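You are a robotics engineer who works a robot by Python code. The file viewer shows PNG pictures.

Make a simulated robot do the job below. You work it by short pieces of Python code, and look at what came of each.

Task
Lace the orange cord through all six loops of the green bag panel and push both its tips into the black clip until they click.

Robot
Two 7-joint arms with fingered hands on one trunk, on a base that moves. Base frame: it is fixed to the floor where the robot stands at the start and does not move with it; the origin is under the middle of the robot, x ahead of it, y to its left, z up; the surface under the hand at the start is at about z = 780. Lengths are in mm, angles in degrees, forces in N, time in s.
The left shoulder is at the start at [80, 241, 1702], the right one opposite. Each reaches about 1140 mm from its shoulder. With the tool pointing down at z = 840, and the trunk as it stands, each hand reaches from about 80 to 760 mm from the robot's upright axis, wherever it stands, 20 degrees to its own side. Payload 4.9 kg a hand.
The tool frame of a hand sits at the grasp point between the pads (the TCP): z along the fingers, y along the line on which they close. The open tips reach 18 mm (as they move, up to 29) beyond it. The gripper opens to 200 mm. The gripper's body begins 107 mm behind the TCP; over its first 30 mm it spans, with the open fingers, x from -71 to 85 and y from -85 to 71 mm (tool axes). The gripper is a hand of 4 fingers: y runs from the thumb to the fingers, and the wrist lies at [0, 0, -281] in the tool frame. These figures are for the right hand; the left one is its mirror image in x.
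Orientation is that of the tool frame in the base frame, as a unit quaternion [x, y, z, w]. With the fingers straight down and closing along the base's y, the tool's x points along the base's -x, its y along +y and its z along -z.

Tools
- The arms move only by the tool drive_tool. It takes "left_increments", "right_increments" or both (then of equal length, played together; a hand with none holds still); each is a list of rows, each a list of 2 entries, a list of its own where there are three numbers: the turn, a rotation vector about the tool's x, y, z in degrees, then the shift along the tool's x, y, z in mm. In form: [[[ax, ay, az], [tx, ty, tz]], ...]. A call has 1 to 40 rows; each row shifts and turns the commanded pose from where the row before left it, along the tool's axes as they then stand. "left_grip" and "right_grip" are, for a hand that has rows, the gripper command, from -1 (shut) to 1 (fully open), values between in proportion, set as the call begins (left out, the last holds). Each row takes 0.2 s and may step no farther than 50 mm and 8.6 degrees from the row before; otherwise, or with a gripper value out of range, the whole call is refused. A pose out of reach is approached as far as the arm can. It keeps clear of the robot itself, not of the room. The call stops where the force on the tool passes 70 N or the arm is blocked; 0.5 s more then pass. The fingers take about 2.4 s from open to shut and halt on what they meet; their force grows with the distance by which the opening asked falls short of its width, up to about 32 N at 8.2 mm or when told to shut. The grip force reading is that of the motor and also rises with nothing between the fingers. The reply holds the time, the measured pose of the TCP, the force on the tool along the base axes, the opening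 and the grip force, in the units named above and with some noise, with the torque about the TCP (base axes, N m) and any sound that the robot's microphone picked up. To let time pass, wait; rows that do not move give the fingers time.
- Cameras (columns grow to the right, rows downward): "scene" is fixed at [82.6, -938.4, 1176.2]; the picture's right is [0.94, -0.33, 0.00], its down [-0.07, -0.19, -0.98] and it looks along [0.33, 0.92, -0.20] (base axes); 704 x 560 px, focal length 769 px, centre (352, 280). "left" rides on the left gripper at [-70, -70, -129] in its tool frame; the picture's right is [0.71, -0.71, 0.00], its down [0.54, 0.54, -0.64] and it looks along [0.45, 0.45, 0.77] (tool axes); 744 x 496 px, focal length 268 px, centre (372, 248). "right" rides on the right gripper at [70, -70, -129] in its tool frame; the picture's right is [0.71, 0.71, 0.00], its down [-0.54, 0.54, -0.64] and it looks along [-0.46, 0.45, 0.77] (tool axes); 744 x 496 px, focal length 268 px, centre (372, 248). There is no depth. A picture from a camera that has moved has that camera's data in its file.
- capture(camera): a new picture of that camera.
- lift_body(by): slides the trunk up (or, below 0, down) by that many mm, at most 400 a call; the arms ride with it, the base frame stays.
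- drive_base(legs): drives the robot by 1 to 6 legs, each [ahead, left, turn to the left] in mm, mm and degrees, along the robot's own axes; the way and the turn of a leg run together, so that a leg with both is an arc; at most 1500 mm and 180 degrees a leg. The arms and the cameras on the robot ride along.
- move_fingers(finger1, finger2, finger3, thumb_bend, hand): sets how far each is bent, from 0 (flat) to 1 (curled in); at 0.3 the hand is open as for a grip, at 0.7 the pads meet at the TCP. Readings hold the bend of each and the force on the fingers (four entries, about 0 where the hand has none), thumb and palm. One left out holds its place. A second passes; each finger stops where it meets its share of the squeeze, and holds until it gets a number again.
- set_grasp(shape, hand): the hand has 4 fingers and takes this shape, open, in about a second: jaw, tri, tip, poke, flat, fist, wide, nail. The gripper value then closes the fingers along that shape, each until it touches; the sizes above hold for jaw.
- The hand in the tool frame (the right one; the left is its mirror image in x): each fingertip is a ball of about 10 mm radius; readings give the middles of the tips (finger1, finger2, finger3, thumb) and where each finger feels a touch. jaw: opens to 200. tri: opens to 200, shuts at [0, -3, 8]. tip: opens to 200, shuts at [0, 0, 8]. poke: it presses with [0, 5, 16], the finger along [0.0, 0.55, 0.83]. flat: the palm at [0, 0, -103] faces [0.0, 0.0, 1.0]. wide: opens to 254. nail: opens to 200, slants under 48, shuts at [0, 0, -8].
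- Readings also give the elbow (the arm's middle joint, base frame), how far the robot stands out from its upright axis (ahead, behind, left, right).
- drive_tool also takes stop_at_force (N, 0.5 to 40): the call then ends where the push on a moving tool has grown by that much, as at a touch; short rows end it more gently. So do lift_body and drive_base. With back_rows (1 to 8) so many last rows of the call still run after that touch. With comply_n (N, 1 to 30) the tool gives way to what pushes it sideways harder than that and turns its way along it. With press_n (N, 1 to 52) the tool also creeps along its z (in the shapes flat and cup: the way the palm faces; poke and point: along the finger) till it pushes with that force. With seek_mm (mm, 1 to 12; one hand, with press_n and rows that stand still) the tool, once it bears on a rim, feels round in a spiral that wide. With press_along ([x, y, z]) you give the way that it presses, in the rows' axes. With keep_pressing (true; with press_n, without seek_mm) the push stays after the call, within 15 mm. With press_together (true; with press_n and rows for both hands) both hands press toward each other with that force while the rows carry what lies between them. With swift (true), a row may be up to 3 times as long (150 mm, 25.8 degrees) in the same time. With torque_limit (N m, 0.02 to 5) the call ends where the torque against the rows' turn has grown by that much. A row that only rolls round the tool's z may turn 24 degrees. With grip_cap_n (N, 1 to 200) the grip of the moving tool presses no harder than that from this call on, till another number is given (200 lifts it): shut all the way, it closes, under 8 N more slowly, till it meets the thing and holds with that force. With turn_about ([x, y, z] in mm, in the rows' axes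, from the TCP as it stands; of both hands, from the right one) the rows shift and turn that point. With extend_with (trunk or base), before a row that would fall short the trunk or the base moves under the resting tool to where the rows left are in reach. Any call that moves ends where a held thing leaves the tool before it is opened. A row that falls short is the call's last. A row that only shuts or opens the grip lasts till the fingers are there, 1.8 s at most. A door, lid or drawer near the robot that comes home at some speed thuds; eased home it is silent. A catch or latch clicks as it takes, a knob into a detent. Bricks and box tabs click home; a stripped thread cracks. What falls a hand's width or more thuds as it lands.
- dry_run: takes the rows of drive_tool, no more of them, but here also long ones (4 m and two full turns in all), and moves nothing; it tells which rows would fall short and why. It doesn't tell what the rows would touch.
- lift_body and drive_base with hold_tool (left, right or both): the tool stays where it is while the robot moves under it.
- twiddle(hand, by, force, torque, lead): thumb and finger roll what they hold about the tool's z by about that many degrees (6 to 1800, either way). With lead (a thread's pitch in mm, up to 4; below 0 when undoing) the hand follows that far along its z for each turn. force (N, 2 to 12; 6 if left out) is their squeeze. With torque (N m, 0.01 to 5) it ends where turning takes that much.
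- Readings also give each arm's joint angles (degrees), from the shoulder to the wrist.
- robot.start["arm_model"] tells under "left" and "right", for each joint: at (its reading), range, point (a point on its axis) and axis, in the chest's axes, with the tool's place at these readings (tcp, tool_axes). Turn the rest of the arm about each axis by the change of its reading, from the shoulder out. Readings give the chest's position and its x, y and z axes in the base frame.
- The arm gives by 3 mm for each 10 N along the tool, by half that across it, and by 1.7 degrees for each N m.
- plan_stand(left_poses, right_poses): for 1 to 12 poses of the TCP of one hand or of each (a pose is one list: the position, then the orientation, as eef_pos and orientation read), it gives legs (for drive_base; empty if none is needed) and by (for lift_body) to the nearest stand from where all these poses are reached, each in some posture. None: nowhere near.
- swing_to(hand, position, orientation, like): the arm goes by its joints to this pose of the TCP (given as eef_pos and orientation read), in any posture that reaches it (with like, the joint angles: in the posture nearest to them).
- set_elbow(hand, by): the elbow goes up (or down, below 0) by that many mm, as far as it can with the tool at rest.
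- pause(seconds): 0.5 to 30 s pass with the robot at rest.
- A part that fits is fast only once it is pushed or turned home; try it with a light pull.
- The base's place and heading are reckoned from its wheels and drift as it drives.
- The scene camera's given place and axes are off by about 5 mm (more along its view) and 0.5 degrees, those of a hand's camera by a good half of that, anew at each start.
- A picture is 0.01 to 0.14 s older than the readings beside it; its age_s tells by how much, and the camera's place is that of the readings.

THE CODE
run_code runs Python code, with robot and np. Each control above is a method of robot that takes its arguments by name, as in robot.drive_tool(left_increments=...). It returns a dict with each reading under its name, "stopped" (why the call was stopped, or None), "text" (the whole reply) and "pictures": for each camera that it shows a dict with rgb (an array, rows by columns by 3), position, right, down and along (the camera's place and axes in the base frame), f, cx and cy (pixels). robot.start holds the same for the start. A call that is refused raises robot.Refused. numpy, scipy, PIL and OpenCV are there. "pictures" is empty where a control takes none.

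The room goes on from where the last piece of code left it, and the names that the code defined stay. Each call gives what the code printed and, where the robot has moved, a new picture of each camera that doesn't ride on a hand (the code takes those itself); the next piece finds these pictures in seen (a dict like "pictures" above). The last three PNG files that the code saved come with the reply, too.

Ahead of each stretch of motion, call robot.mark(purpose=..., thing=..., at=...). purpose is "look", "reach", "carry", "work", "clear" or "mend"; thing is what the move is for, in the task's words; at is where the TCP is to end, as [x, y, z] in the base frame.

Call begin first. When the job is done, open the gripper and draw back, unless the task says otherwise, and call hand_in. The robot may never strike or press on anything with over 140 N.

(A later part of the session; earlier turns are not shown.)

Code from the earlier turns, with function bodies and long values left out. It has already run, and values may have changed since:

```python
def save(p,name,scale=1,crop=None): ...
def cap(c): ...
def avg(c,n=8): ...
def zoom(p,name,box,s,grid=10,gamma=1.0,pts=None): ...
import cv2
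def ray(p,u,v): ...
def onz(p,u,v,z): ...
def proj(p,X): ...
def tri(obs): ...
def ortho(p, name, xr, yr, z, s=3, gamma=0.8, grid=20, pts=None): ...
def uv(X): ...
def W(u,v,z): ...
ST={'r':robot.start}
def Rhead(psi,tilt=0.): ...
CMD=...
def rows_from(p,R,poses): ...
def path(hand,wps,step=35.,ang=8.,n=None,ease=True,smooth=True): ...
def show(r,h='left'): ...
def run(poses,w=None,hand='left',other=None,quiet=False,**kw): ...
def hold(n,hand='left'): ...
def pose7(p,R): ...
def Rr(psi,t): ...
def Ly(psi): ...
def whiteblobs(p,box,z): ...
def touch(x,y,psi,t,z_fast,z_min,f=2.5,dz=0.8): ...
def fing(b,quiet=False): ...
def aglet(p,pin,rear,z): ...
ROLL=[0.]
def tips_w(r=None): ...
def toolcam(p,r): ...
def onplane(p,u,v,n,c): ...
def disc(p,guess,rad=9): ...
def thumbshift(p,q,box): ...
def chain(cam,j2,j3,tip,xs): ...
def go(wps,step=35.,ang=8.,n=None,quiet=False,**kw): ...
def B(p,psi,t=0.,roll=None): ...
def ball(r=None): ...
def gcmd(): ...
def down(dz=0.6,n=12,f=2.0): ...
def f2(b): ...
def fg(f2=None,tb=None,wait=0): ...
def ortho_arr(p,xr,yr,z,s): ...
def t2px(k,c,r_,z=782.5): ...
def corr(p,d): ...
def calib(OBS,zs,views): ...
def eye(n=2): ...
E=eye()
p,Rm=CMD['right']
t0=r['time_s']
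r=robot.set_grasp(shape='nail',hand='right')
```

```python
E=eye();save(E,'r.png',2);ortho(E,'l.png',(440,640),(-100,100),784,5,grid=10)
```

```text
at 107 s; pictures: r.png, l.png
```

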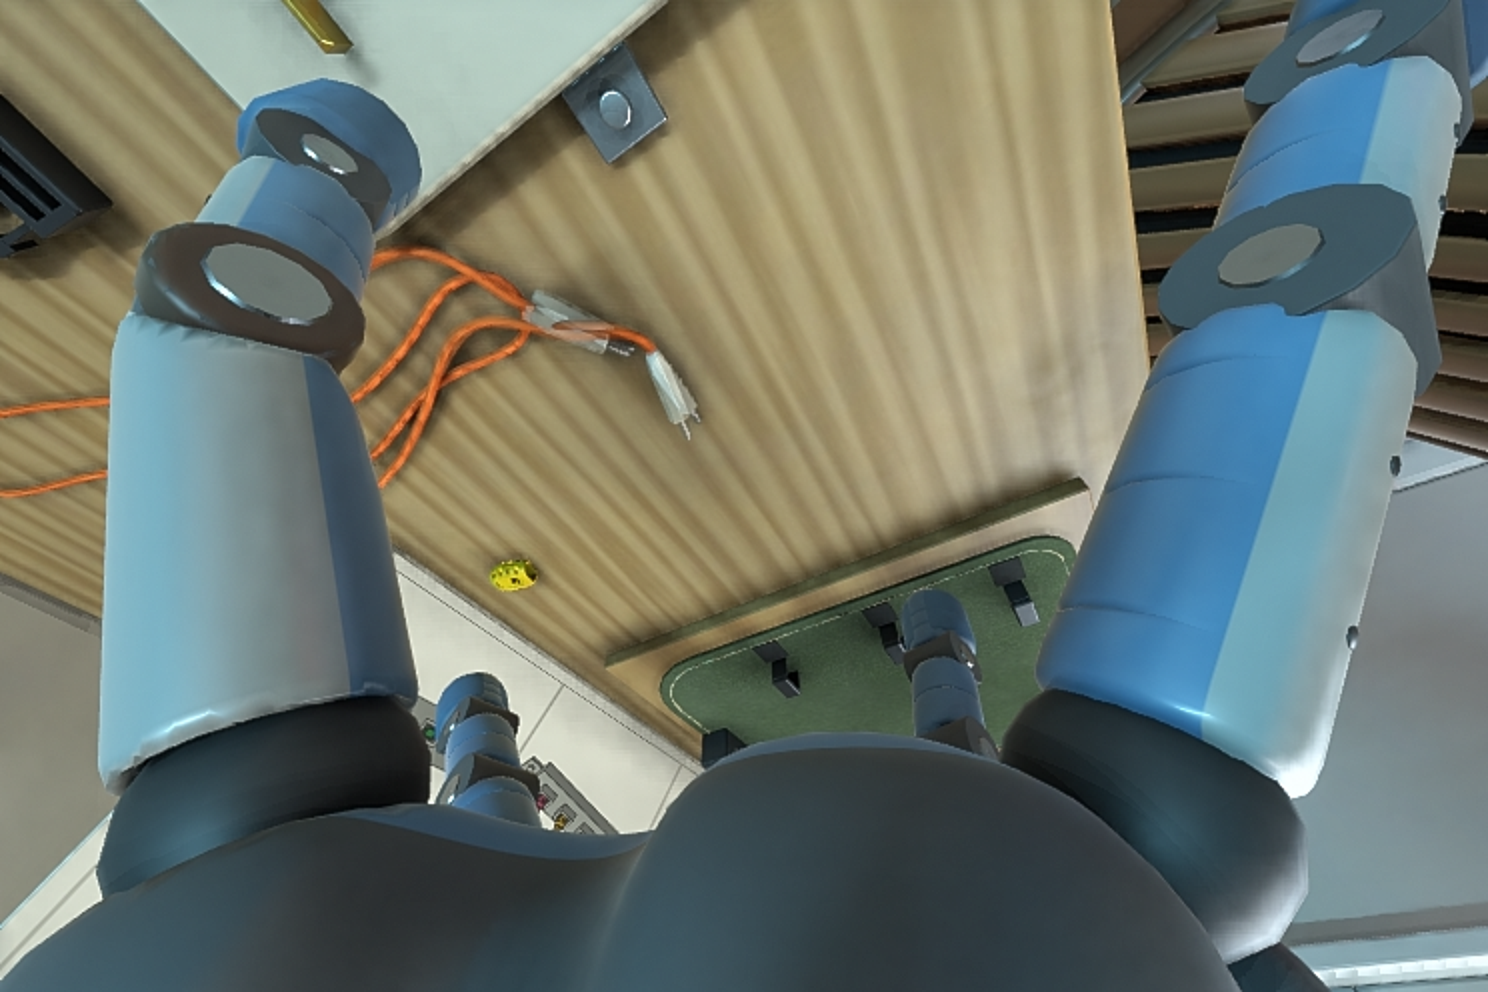

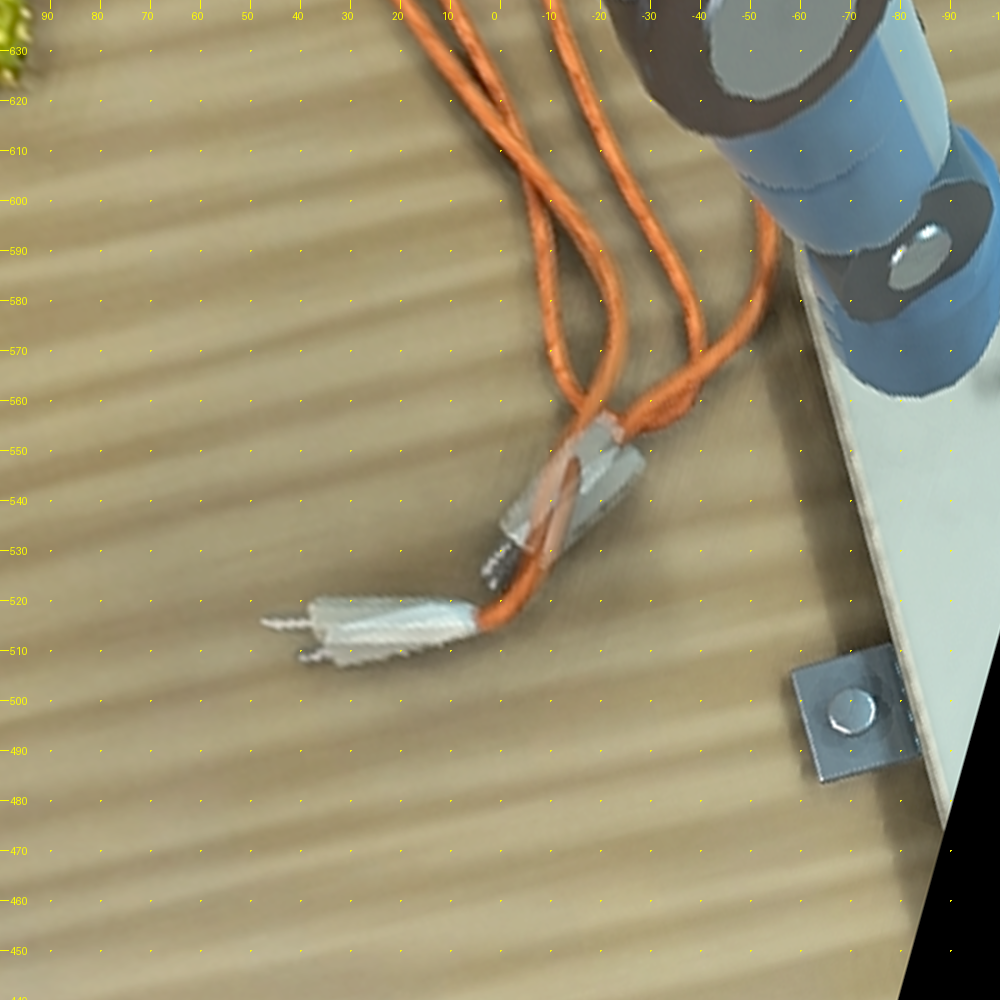

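```python
def settle(maxn=8,dt=1.0,thr=35):
    prev=cv2.GaussianBlur(cap('right')['rgb'].astype(np.float32),(0,0),1.2)
    for i in range(maxn):
        r=robot.pause(seconds=dt);ST['r']=r
        g=cv2.GaussianBlur(cap('right')['rgb'].astype(np.float32),(0,0),1.2)
        d=np.abs(g/g.mean()-prev/prev.mean()).max(2)*g.mean();n=(d>thr).sum();print(r['time_s'],n);prev=g
        if n<3: break
settle(8,1.5)
E=eye();save(E,'r.png',2);ortho(E,'l.png',(440,640),(-100,100),784,5,grid=10)
zoom(avg('scene',2),'s.png',(340,330,660,440),4)
```

```text
111.2 6927
112.9 2127
114.6 2747
116.3 2687
117.9 5108
119.4 0
at 119 s; pictures: scene, r.png, l.png, s.png
```

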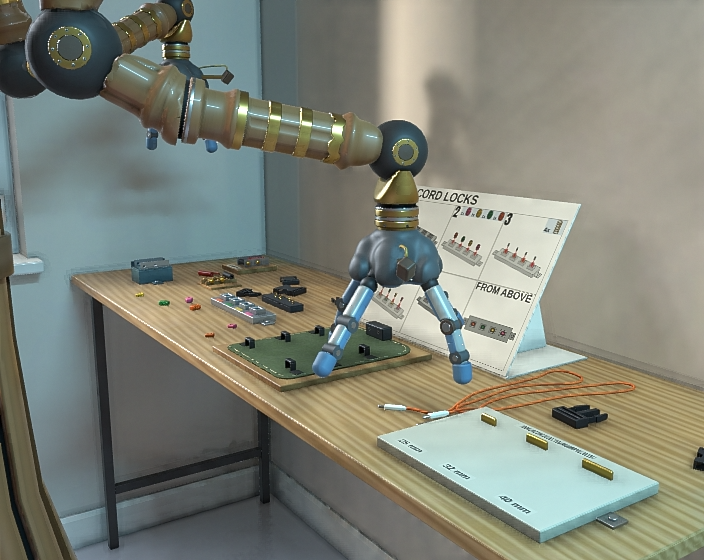

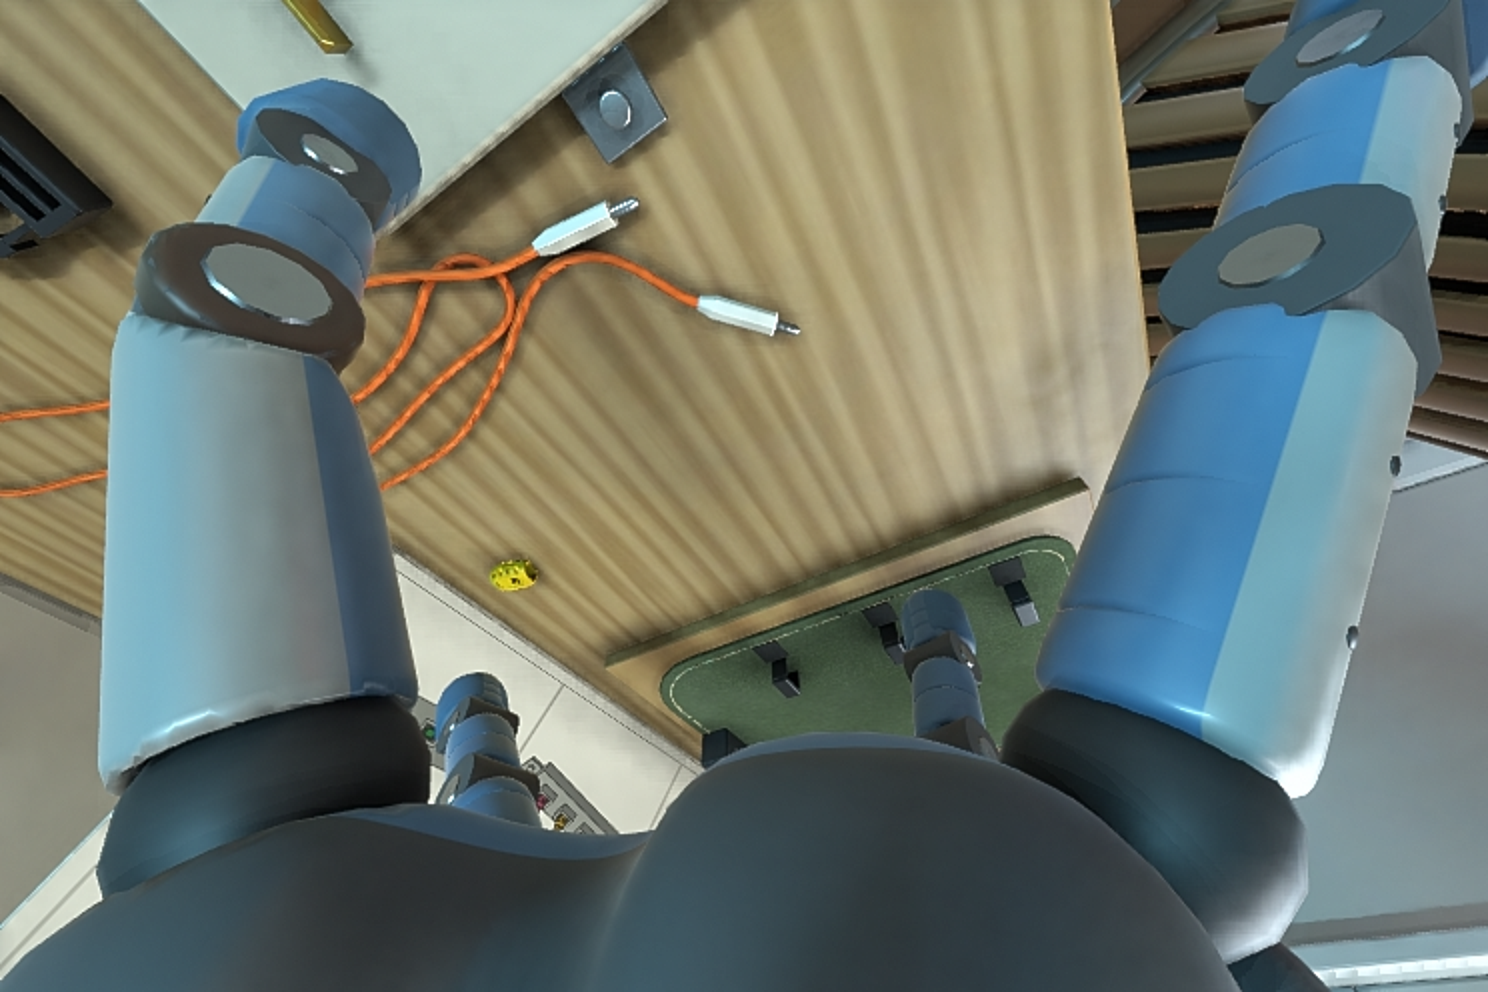

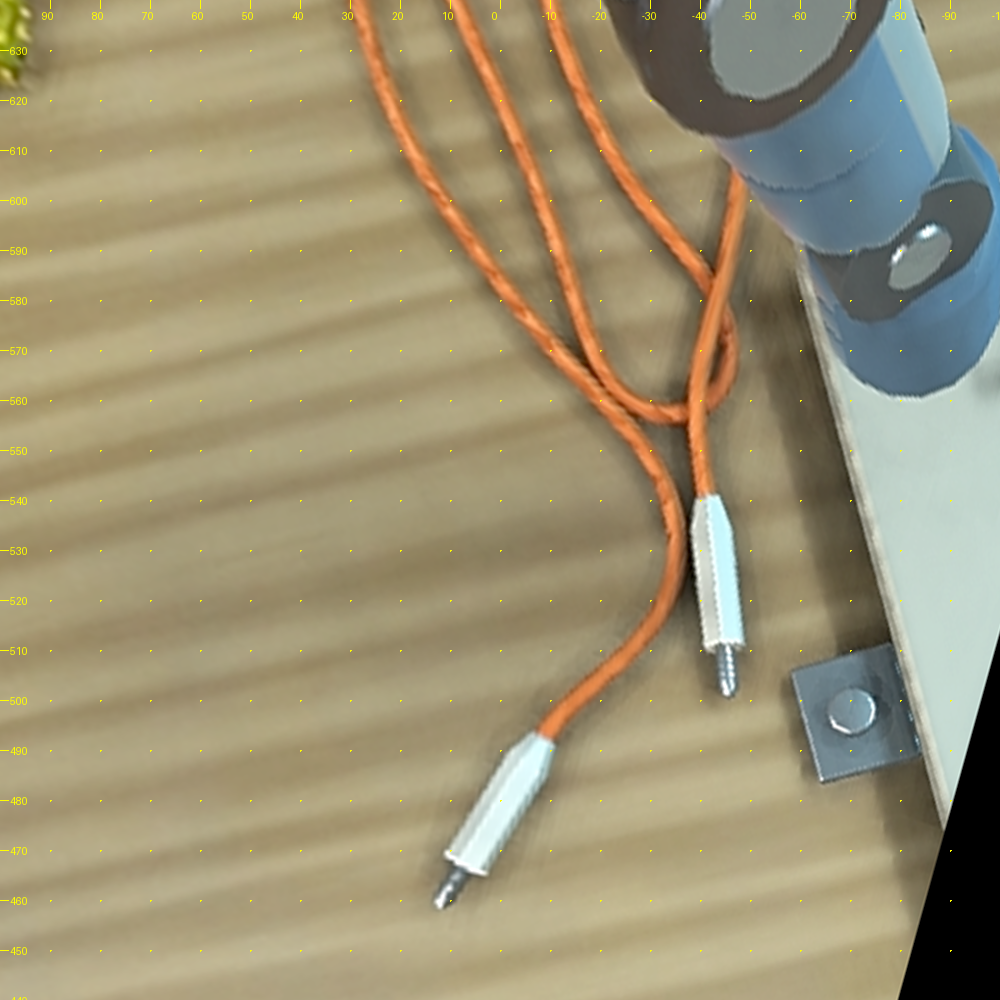

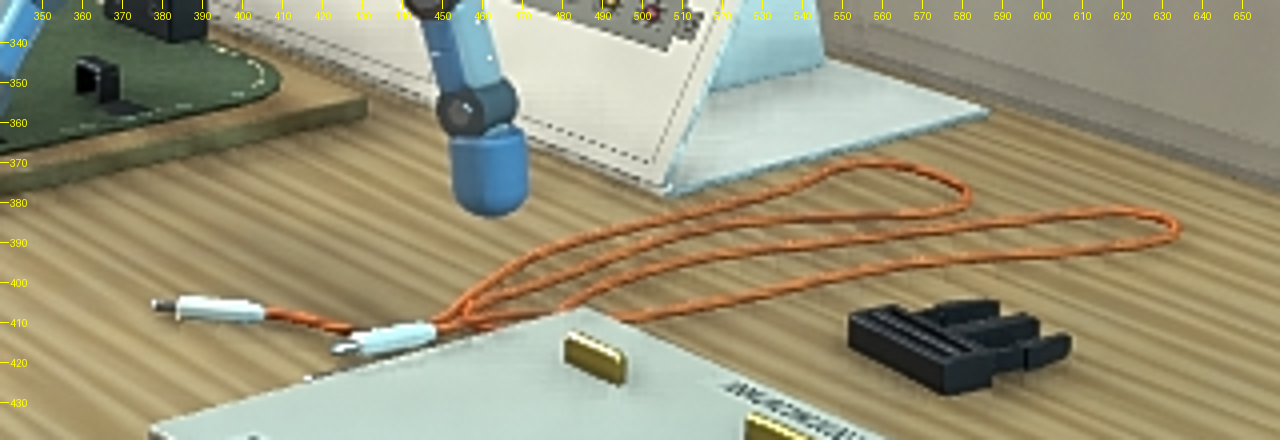

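```python
ROLL[0]=0.;GP=np.array([0,0,0.])
CMD['right'][0]=np.array(ST['r']['right_eef_pos'])
r=go([B([481,-2,835],155)],step=10,ang=5,w=18)
r=robot.pause(seconds=0.5);ST['r']=r;show(r,'right');print(r['right_bend'])
E=eye();save(E,'r.png',2)
zoom(avg('scene',2),'s.png',(300,290,520,430),6)
```

```text
t 122.3 stopped None pos [480.4, -3.7, 834.4] uv [ -16.  -278.5  834.4] head 155.0 z [  -0.3    0.3 -100. ]
  F [-0.5, -0.4, 0.3] T [-0.03, 0.01, 0.04] w 39.2 gf 0.0 ff [0.0, 0.1, 0.0, 0.0, 0.1, 0.1]
  tips [[146.2, -0.2, -12.3], [0.1, 21.8, -8.4], [-145.5, -0.5, -12.7], [0.6, -30.5, -7.3]] q [36.2, -10.0, 2.4, 86.2, 0.5, -76.2, -75.5]
  | right joints allow a turn about the tool's z of: [250.0, -100.0]
  ball [480.4  -3.7 834.4] uv [ -16.  -278.5  834.4] bend [0.0, 0.71, 0.0, 0.55]
t 122.8 stopped None pos [480.4, -3.6, 834.5] uv [ -16.  -278.4  834.5] head 155.2 z [  -0.3    0.3 -100. ]
  F [-0.4, 0.3, -0.3] T [-0.04, -0.02, -0.05] w 19.6 gf 5.8 ff [0.0, 0.0, 0.0, 0.0, 0.0, 0.1]
  tips [[146.2, -0.2, -12.3], [0.3, 19.1, -7.6], [-145.5, -0.5, -12.7], [0.2, -21.3, -7.3]] q [36.2, -10.0, 2.4, 86.2, 0.5, -76.2, -75.6]
[0.0, 0.72, 0.0, 0.61]
at 123 s; pictures: scene, r.png, s.png
```

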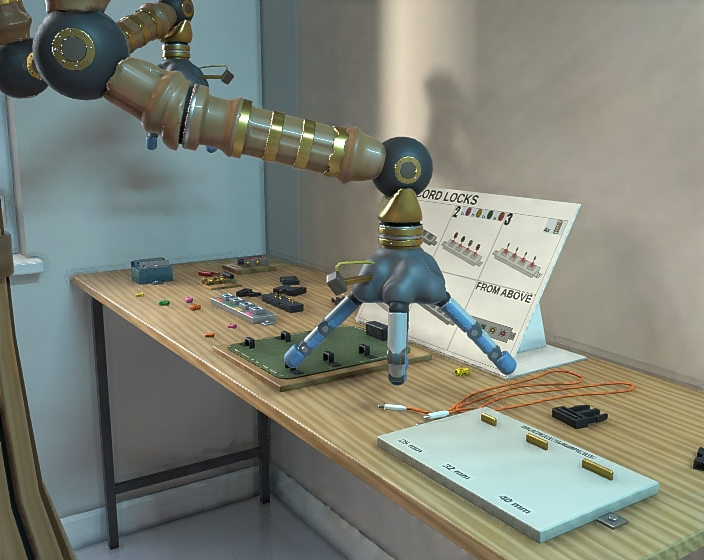

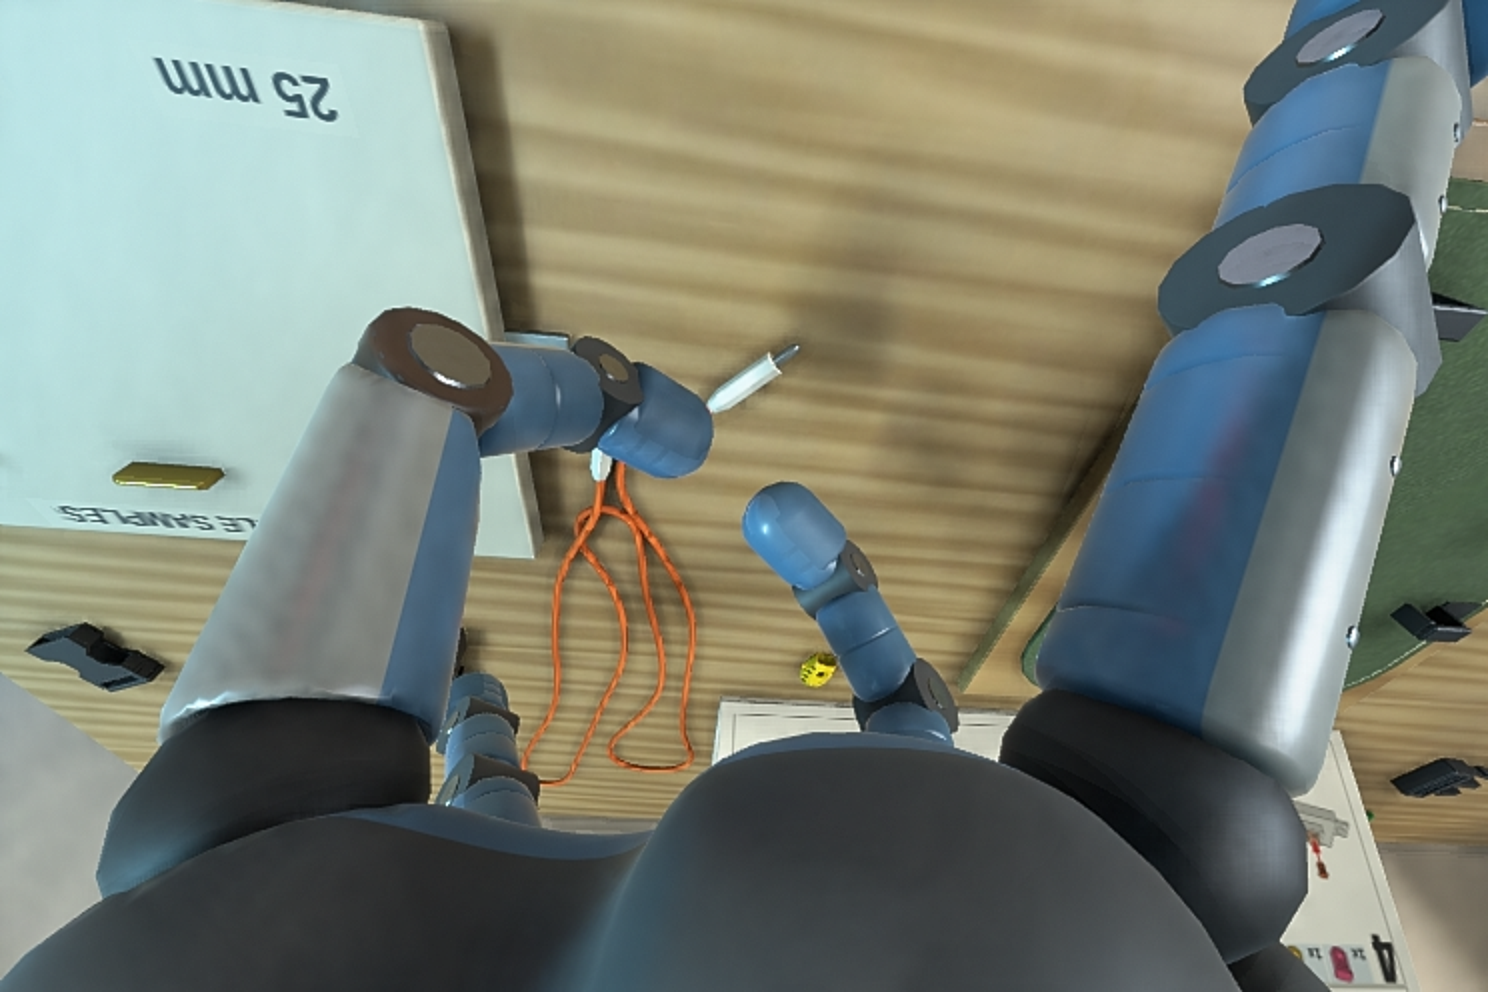

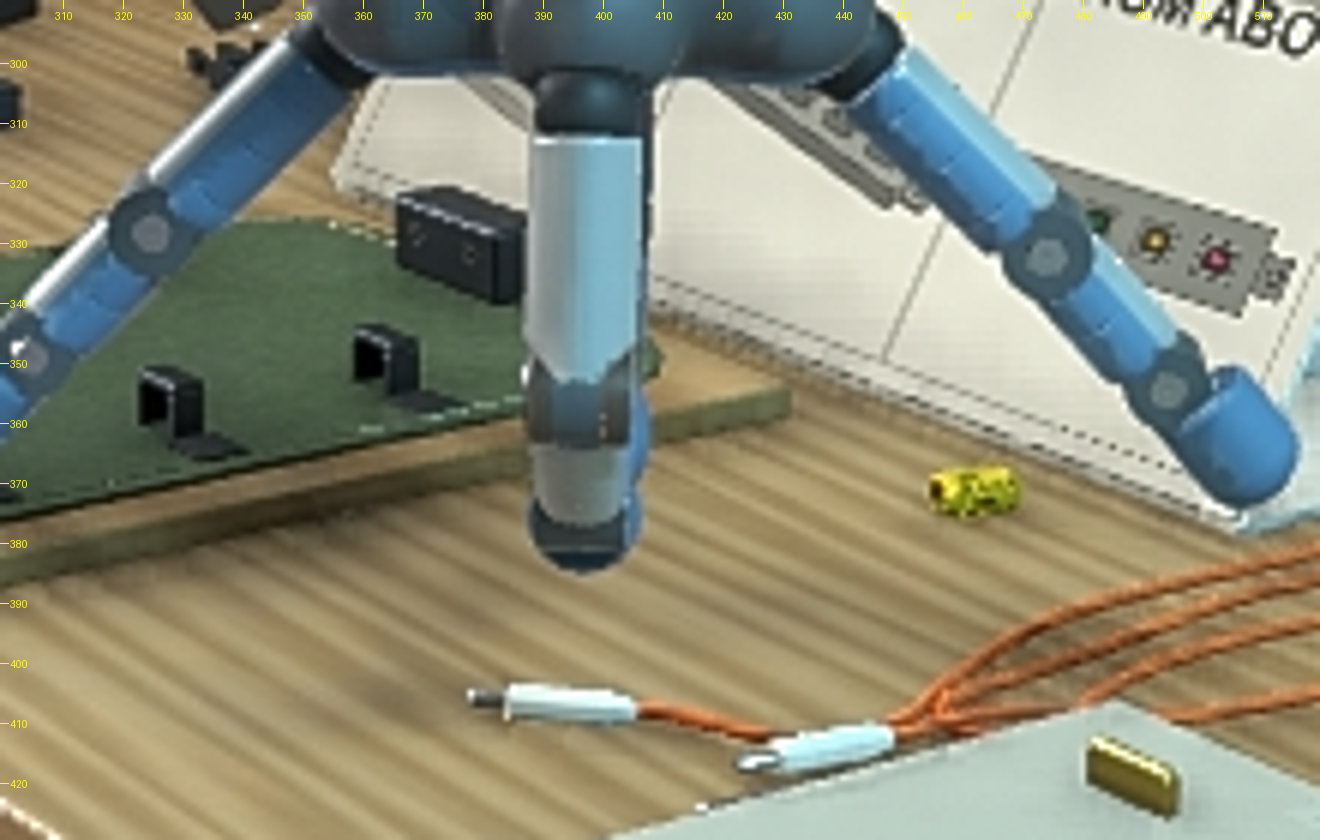

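```python
def ft(r): print(r['time_s'],r['stopped'],r['right_shape'],r['right_bend'],r['right_fingertips'],r['right_finger forces'],r['right_width'])
r=robot.move_fingers(finger1=1.0,hand='right');ft(r)
for i in range(3):
    r=robot.pause(seconds=1.6);ft(r)
ST['r']=r
E=eye();save(E,'r.png',2)
```

```text
124.1 None fingers [0.38, 0.75, 0.0, 0.61] [[85.4, -0.9, 19.1], [0.3, 12.1, -12.1], [-141.9, -0.4, -10.2], [-0.3, -17.9, -10.3]] [0.0, 0.0, 0.1, 0.0, 0.0, 0.1] 76.4
125.7 None fingers [0.73, 0.75, 0.0, 0.59] [[-0.8, -2.3, 5.7], [-1.4, 13.1, -10.7], [-141.9, -0.4, -10.2], [0.0, -16.9, -10.2]] [0.1, 0.0, 0.0, 0.1, 0.0, 0.0] 7.7
127.3 None fingers [0.79, 0.74, 0.0, 0.59] [[-12.6, -1.5, -5.4], [-0.5, 14.5, -10.1], [-141.9, -0.4, -10.2], [-0.2, -17.4, -10.6]] [0.0, 0.0, 0.1, 0.0, 0.0, 0.1] 6.6
128.9 None fingers [0.92, 0.75, 0.0, 0.6] [[-27.4, 0.2, -37.5], [0.9, 12.1, -12.2], [-141.9, -0.4, -10.2], [-0.2, -17.4, -10.6]] [0.0, 0.0, 0.1, 0.1, 0.1, 0.0] 26.5
at 129 s; pictures: scene, r.png
```

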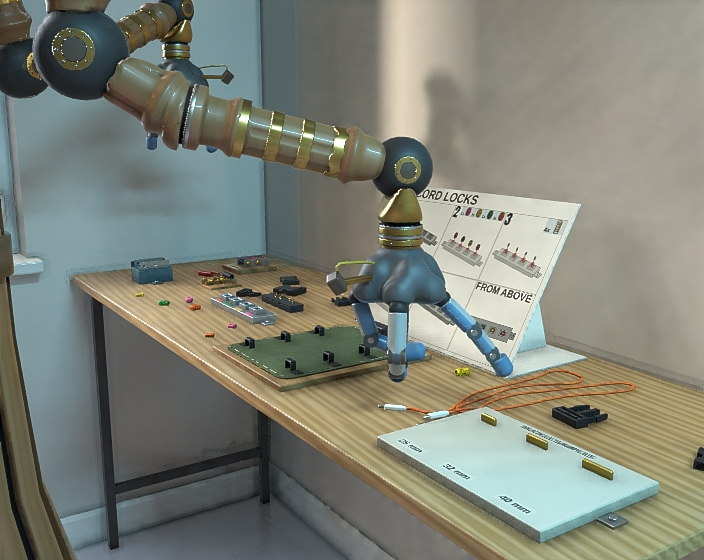

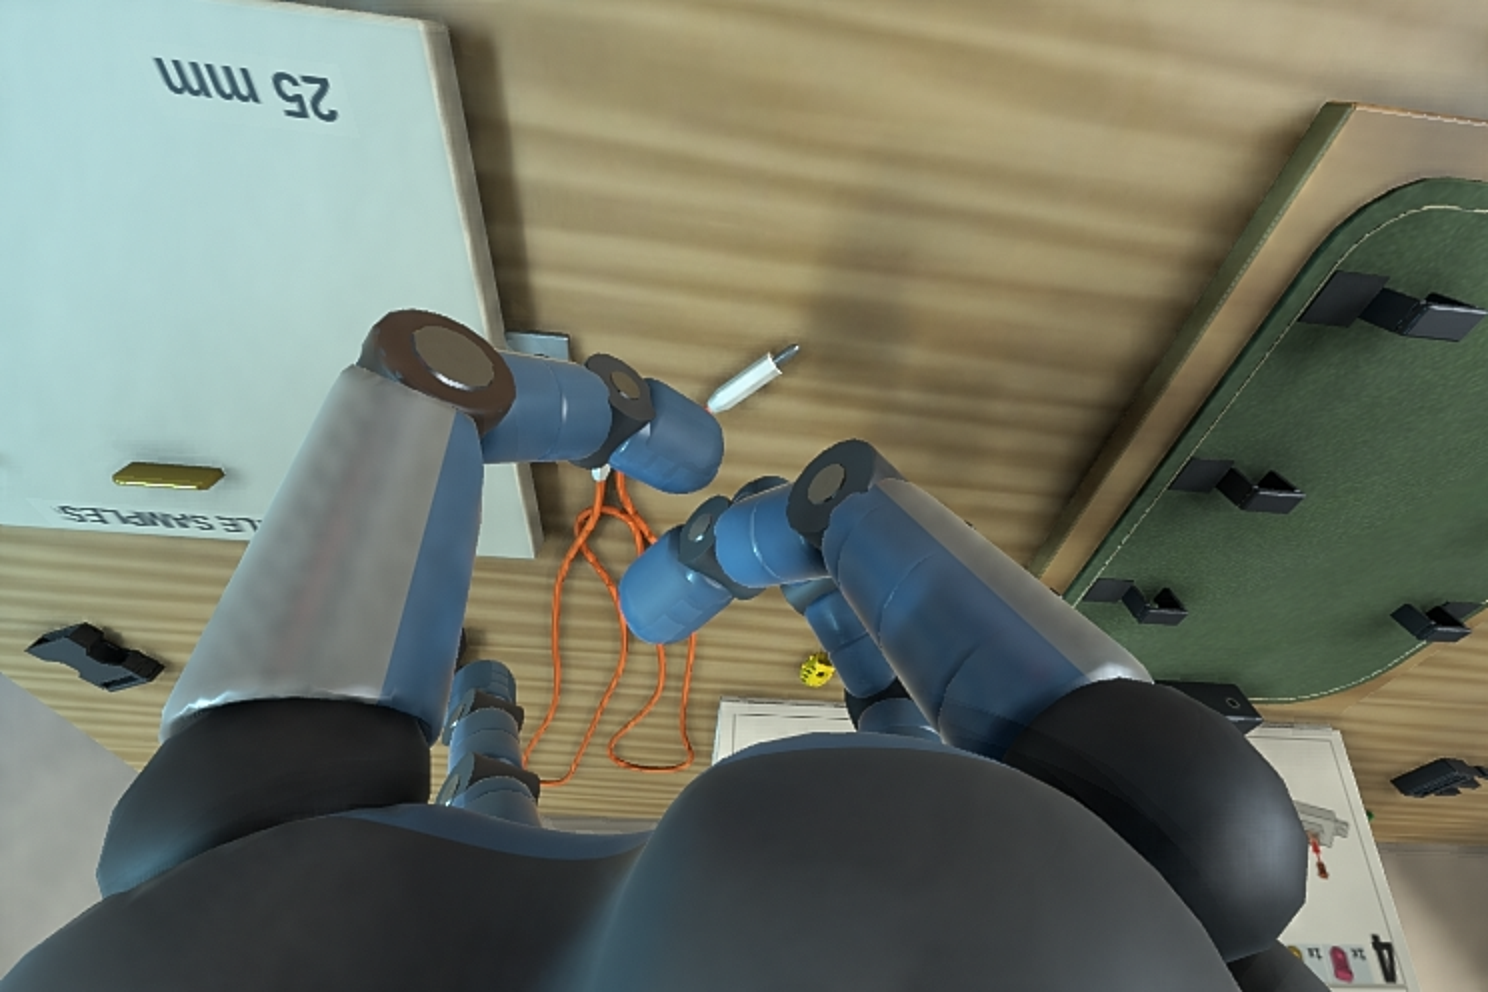

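```python
r=robot.pause(seconds=1.0);ft(r)
p,Rm=CMD['right']
r=run([(p+np.array([0,0,-3.]),Rm)],hand='right',w=14,quiet=True);ft(r)
r=robot.move_fingers(finger1=1.0,hand='right');ft(r)
r=robot.pause(seconds=1.0);ft(r);ST['r']=r
```

```text
129.9 None fingers [0.99, 0.75, 0.0, 0.6] [[-26.5, -0.3, -55.7], [0.9, 12.1, -12.2], [-141.9, -0.4, -10.2], [-0.3, -17.3, -11.2]] [0.0, 0.1, 0.1, 0.0, 0.1, 0.0] 40.0
130.6 None nail [0.0, 0.73, 0.0, 0.59] [[141.1, 0.6, -9.0], [-0.5, 16.8, -7.9], [-146.0, 0.1, -14.2], [0.1, -22.1, -6.7]] [0.0, 0.0, 0.0, 0.0, 0.0, 0.0] 34.2
132.0 None fingers [0.37, 0.73, 0.0, 0.59] [[90.2, -0.1, 14.1], [-0.5, 16.8, -7.9], [-145.3, 0.1, -13.2], [0.0, -23.8, -7.6]] [0.0, 0.0, 0.0, 0.0, 0.0, 0.0] 81.2
133.0 None fingers [0.61, 0.73, 0.0, 0.59] [[32.6, 0.3, 11.1], [-0.5, 16.8, -7.9], [-145.3, 0.1, -13.2], [0.0, -23.8, -7.6]] [0.0, 0.0, 0.0, 0.1, 0.1, 0.0] 28.3
at 133 s; pictures: scene
```

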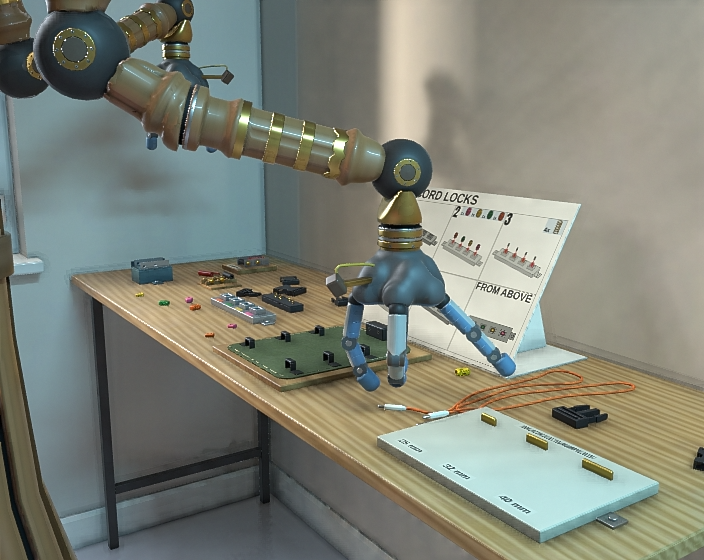

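```python
r=robot.pause(seconds=4.5);ft(r)
r=robot.move_fingers(thumb_bend=0.61,hand='right');ft(r)
r=robot.pause(seconds=1.0);ft(r);ST['r']=r
E=eye();save(E,'r.png',2)
```

```text
137.5 None fingers [1.0, 0.72, 0.0, 0.59] [[-25.4, 0.4, -57.0], [-0.5, 16.8, -7.9], [-145.3, 0.1, -13.2], [0.0, -22.3, -7.5]] [0.1, 0.0, 0.0, 0.0, 0.1, 0.0] 45.4
138.6 None fingers [1.0, 0.72, 0.0, 0.62] [[-25.4, 0.4, -57.0], [-0.5, 16.8, -7.9], [-145.3, 0.1, -13.2], [-1.0, -24.7, 1.4]] [0.0, 0.1, 0.0, 0.0, 0.1, 0.0] 54.4
139.6 None fingers [1.0, 0.72, 0.0, 0.62] [[-25.4, 0.4, -57.0], [-0.5, 16.8, -7.9], [-145.3, 0.1, -13.2], [-1.0, -24.7, 1.4]] [0.0, 0.1, 0.1, 0.1, 0.1, 0.0] 54.3
at 140 s; pictures: scene, r.png
```

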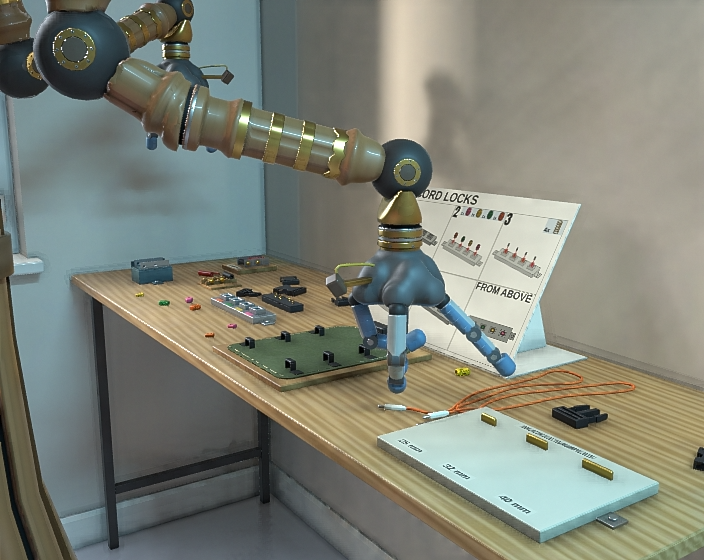

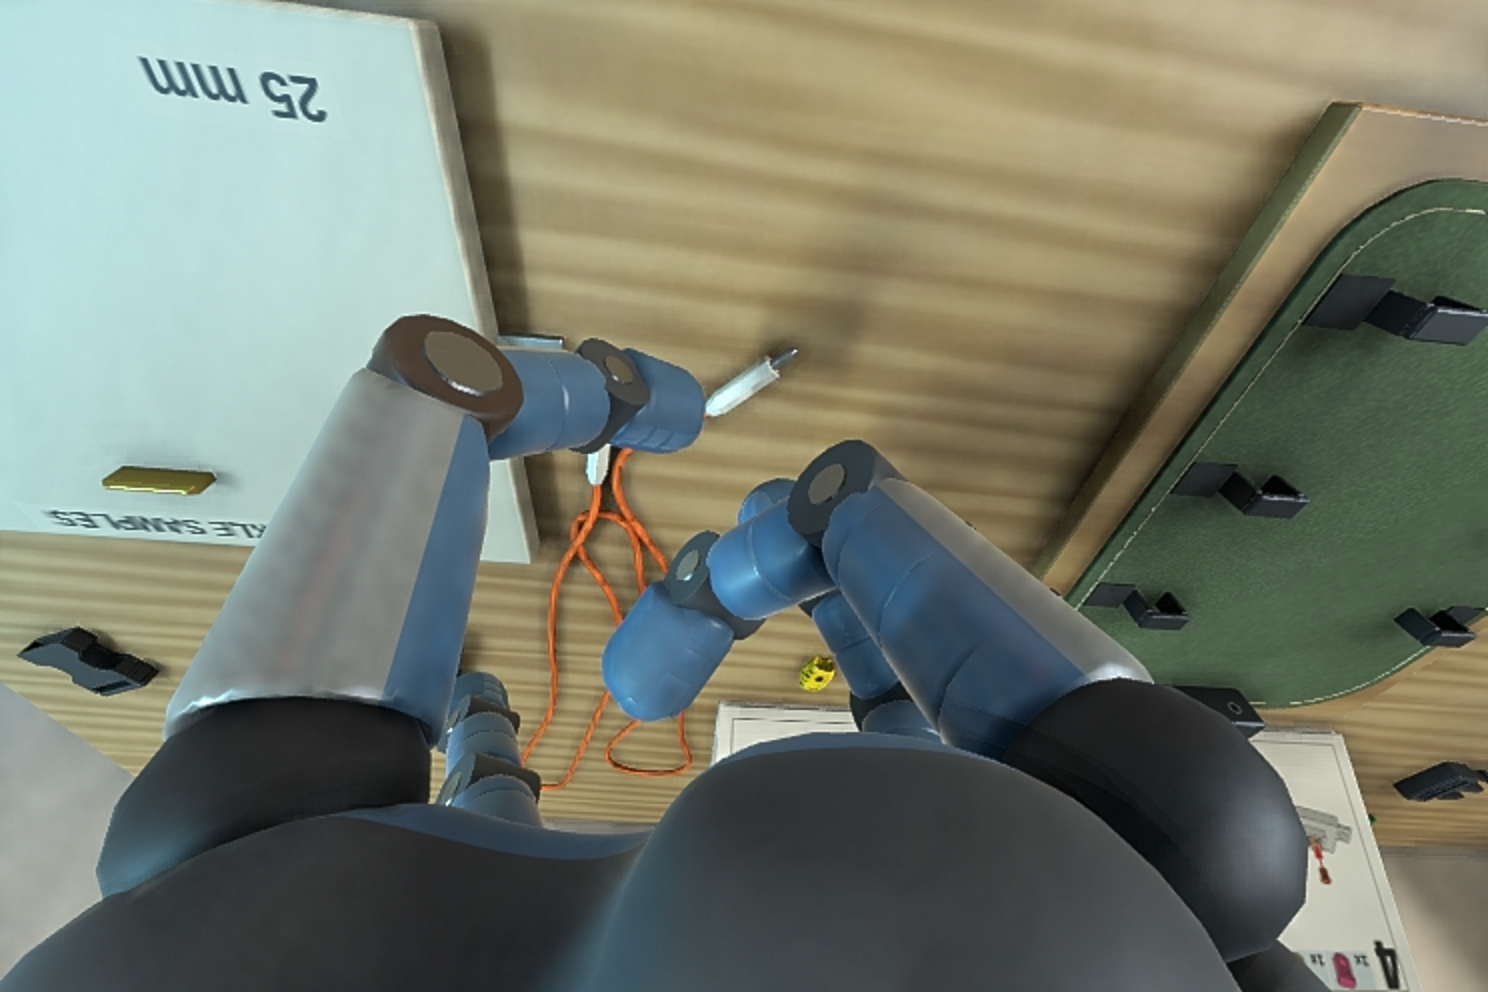

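```python
p,Rm=CMD['right']
r=run(hold(4,'right'),hand='right',w=43,quiet=True);ft(r)
r=robot.move_fingers(finger1=1.0,hand='right');ft(r)
r=robot.pause(seconds=4.2);ft(r)
r=robot.move_fingers(finger2=0.76,hand='right');ft(r)
r=robot.pause(seconds=1.0);ft(r);ST['r']=r
E=eye();save(E,'r.png',2)
```

```text
141.3 None nail [0.0, 0.66, 0.0, 0.56] [[145.7, -0.3, -14.0], [0.4, 30.9, -7.0], [-145.3, 0.1, -13.2], [0.1, -31.6, -7.8]] [0.0, 0.0, 0.0, 0.0, 0.1, 0.0] 42.5
142.6 None fingers [0.36, 0.66, 0.0, 0.56] [[92.7, 0.5, 12.9], [0.4, 30.9, -7.0], [-145.3, 0.1, -13.2], [0.1, -31.6, -7.8]] [0.0, 0.0, 0.0, 0.1, 0.1, 0.0] 85.2
146.8 None fingers [1.0, 0.66, 0.0, 0.55] [[-26.0, -0.6, -57.0], [0.4, 30.9, -7.0], [-145.3, 0.1, -13.2], [0.1, -31.6, -7.8]] [0.0, 0.0, 0.0, 0.1, 0.0, 0.0] 48.9
148.0 None fingers [1.0, 0.74, 0.0, 0.55] [[-26.0, -0.6, -57.0], [-0.1, 7.0, -4.3], [-145.3, 0.1, -13.2], [0.1, -31.6, -7.8]] [0.0, 0.1, 0.1, 0.0, 0.1, 0.0] 48.9
149.0 None fingers [1.0, 0.76, 0.0, 0.55] [[-26.0, -0.6, -57.0], [0.1, -2.7, -2.2], [-145.3, 0.1, -13.2], [0.1, -31.6, -7.8]] [0.0, 0.0, 0.0, 0.0, 0.0, 0.1] 48.9
at 149 s; pictures: scene, r.png
```

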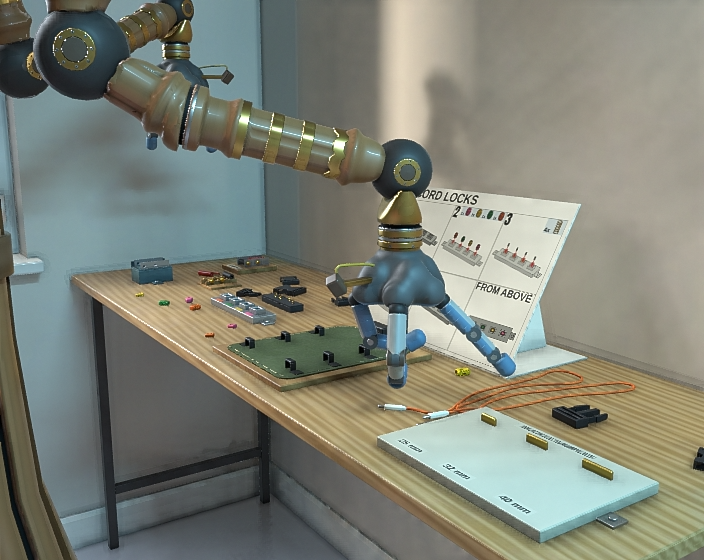

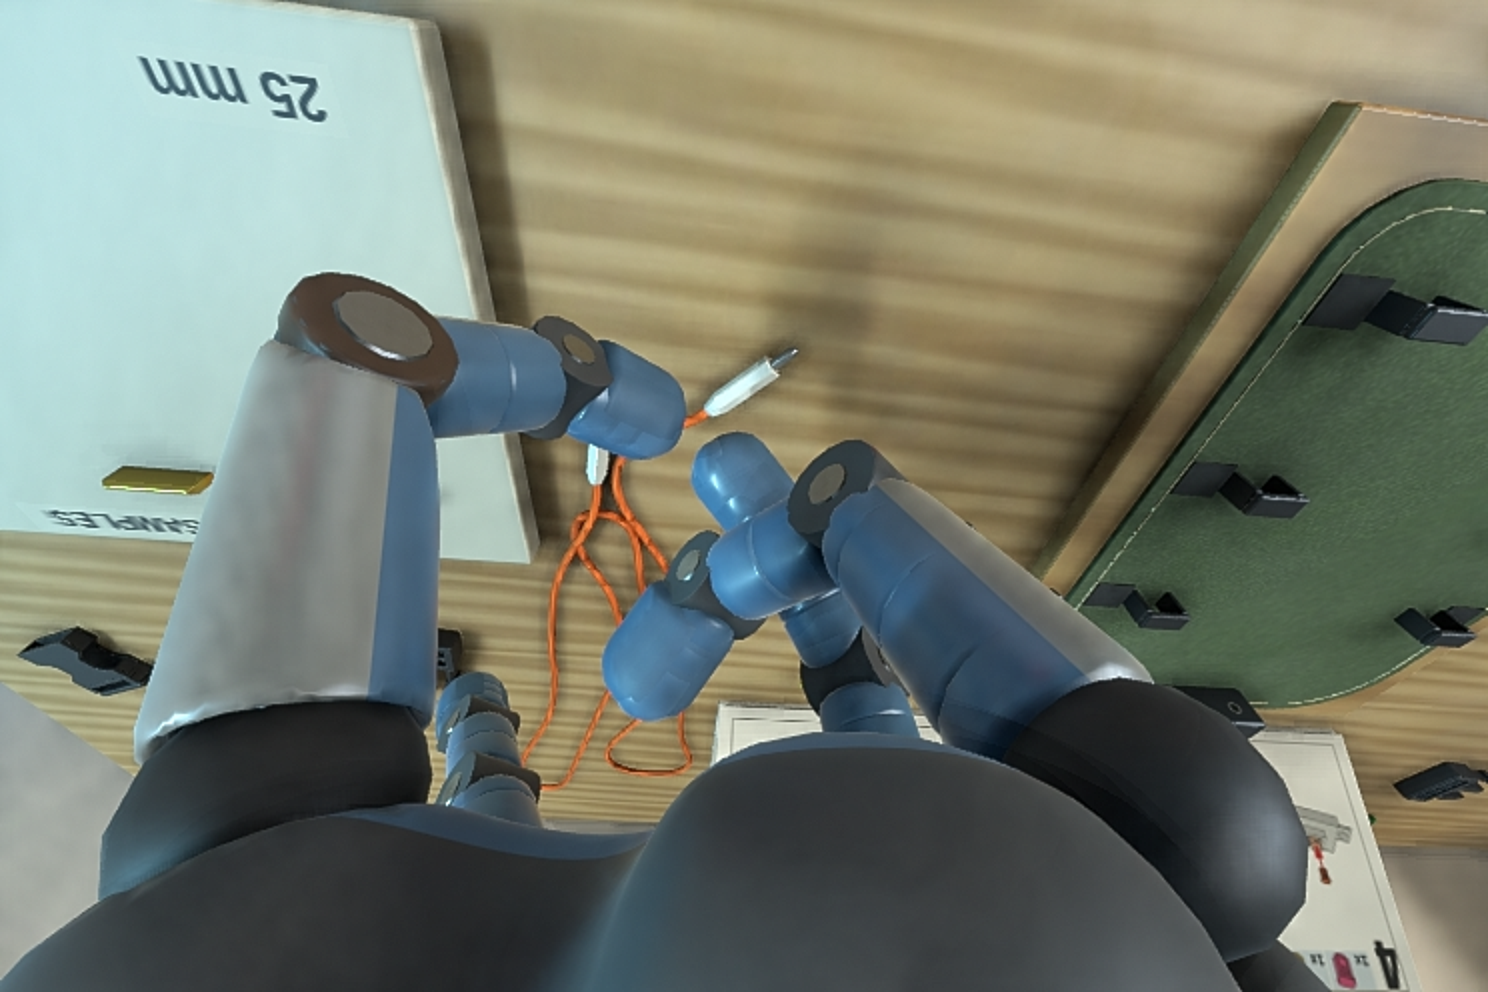

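```python
ROLL[0]=-11.5;GP=np.array([0,-20.0,0.7])
r=fg(0.767)
E=eye();print(aglet(E,(399.3,174.7),(353,206.7),784))
zoom(E,'s.png',(330,150,430,230),10)
r=go([B([482.0,-1.5,812],148,2),B([483,-2.2,796],148,2)],step=10,ang=5)
E=eye();zoom(E,'r.png',(290,130,430,260),8);ortho(E,'l.png',(440,520),(-40,40),784,12,grid=5,pts=[ball(),*tips_w()[[1,3]]])
```

```text
149.9 [1.0, 0.76, 0.0, 0.55] [0.1, -2.7, -2.2] [0.1, -31.6, -7.8] [0.0, 0.1, 0.0, 0.0, 0.0, 0.0] None
pin [457.3  14.3 784. ] rear [492.5  -7.8 784. ] len 41.6 head 147.9 uv [ -34.  -255.4  784. ] [  -5.3 -285.5  784. ]
(array([457.3,  14.3, 784. ]), array([492.5,  -7.8, 784. ]))
t 151.6 stopped None pos [492.8, 12.5, 800.0] uv [  -0.  -265.8  800. ] head 148.0 z [ 13.4  15.  -98. ]
  F [-1.3, 0.7, -1.2] T [0.0, -0.02, 0.0] w 48.8 gf 0.0 ff [0.0, 0.0, 0.0, 0.0, 0.0, 0.0]
  tips [[-26.0, -0.6, -57.0], [0.1, -2.7, -2.2], [-145.3, 0.1, -13.2], [0.1, -31.6, -7.8]] q [38.5, -10.4, 4.4, 80.5, 12.3, -65.2, -77.3]
  | right joints allow a turn about the tool's z of: [260.0, -100.0]
  ball [482.6  -4.1 795.4] uv [ -14.  -279.4  795.4] bend [1.0, 0.76, 0.0, 0.55]
at 152 s; pictures: scene, s.png, r.png, l.png
```

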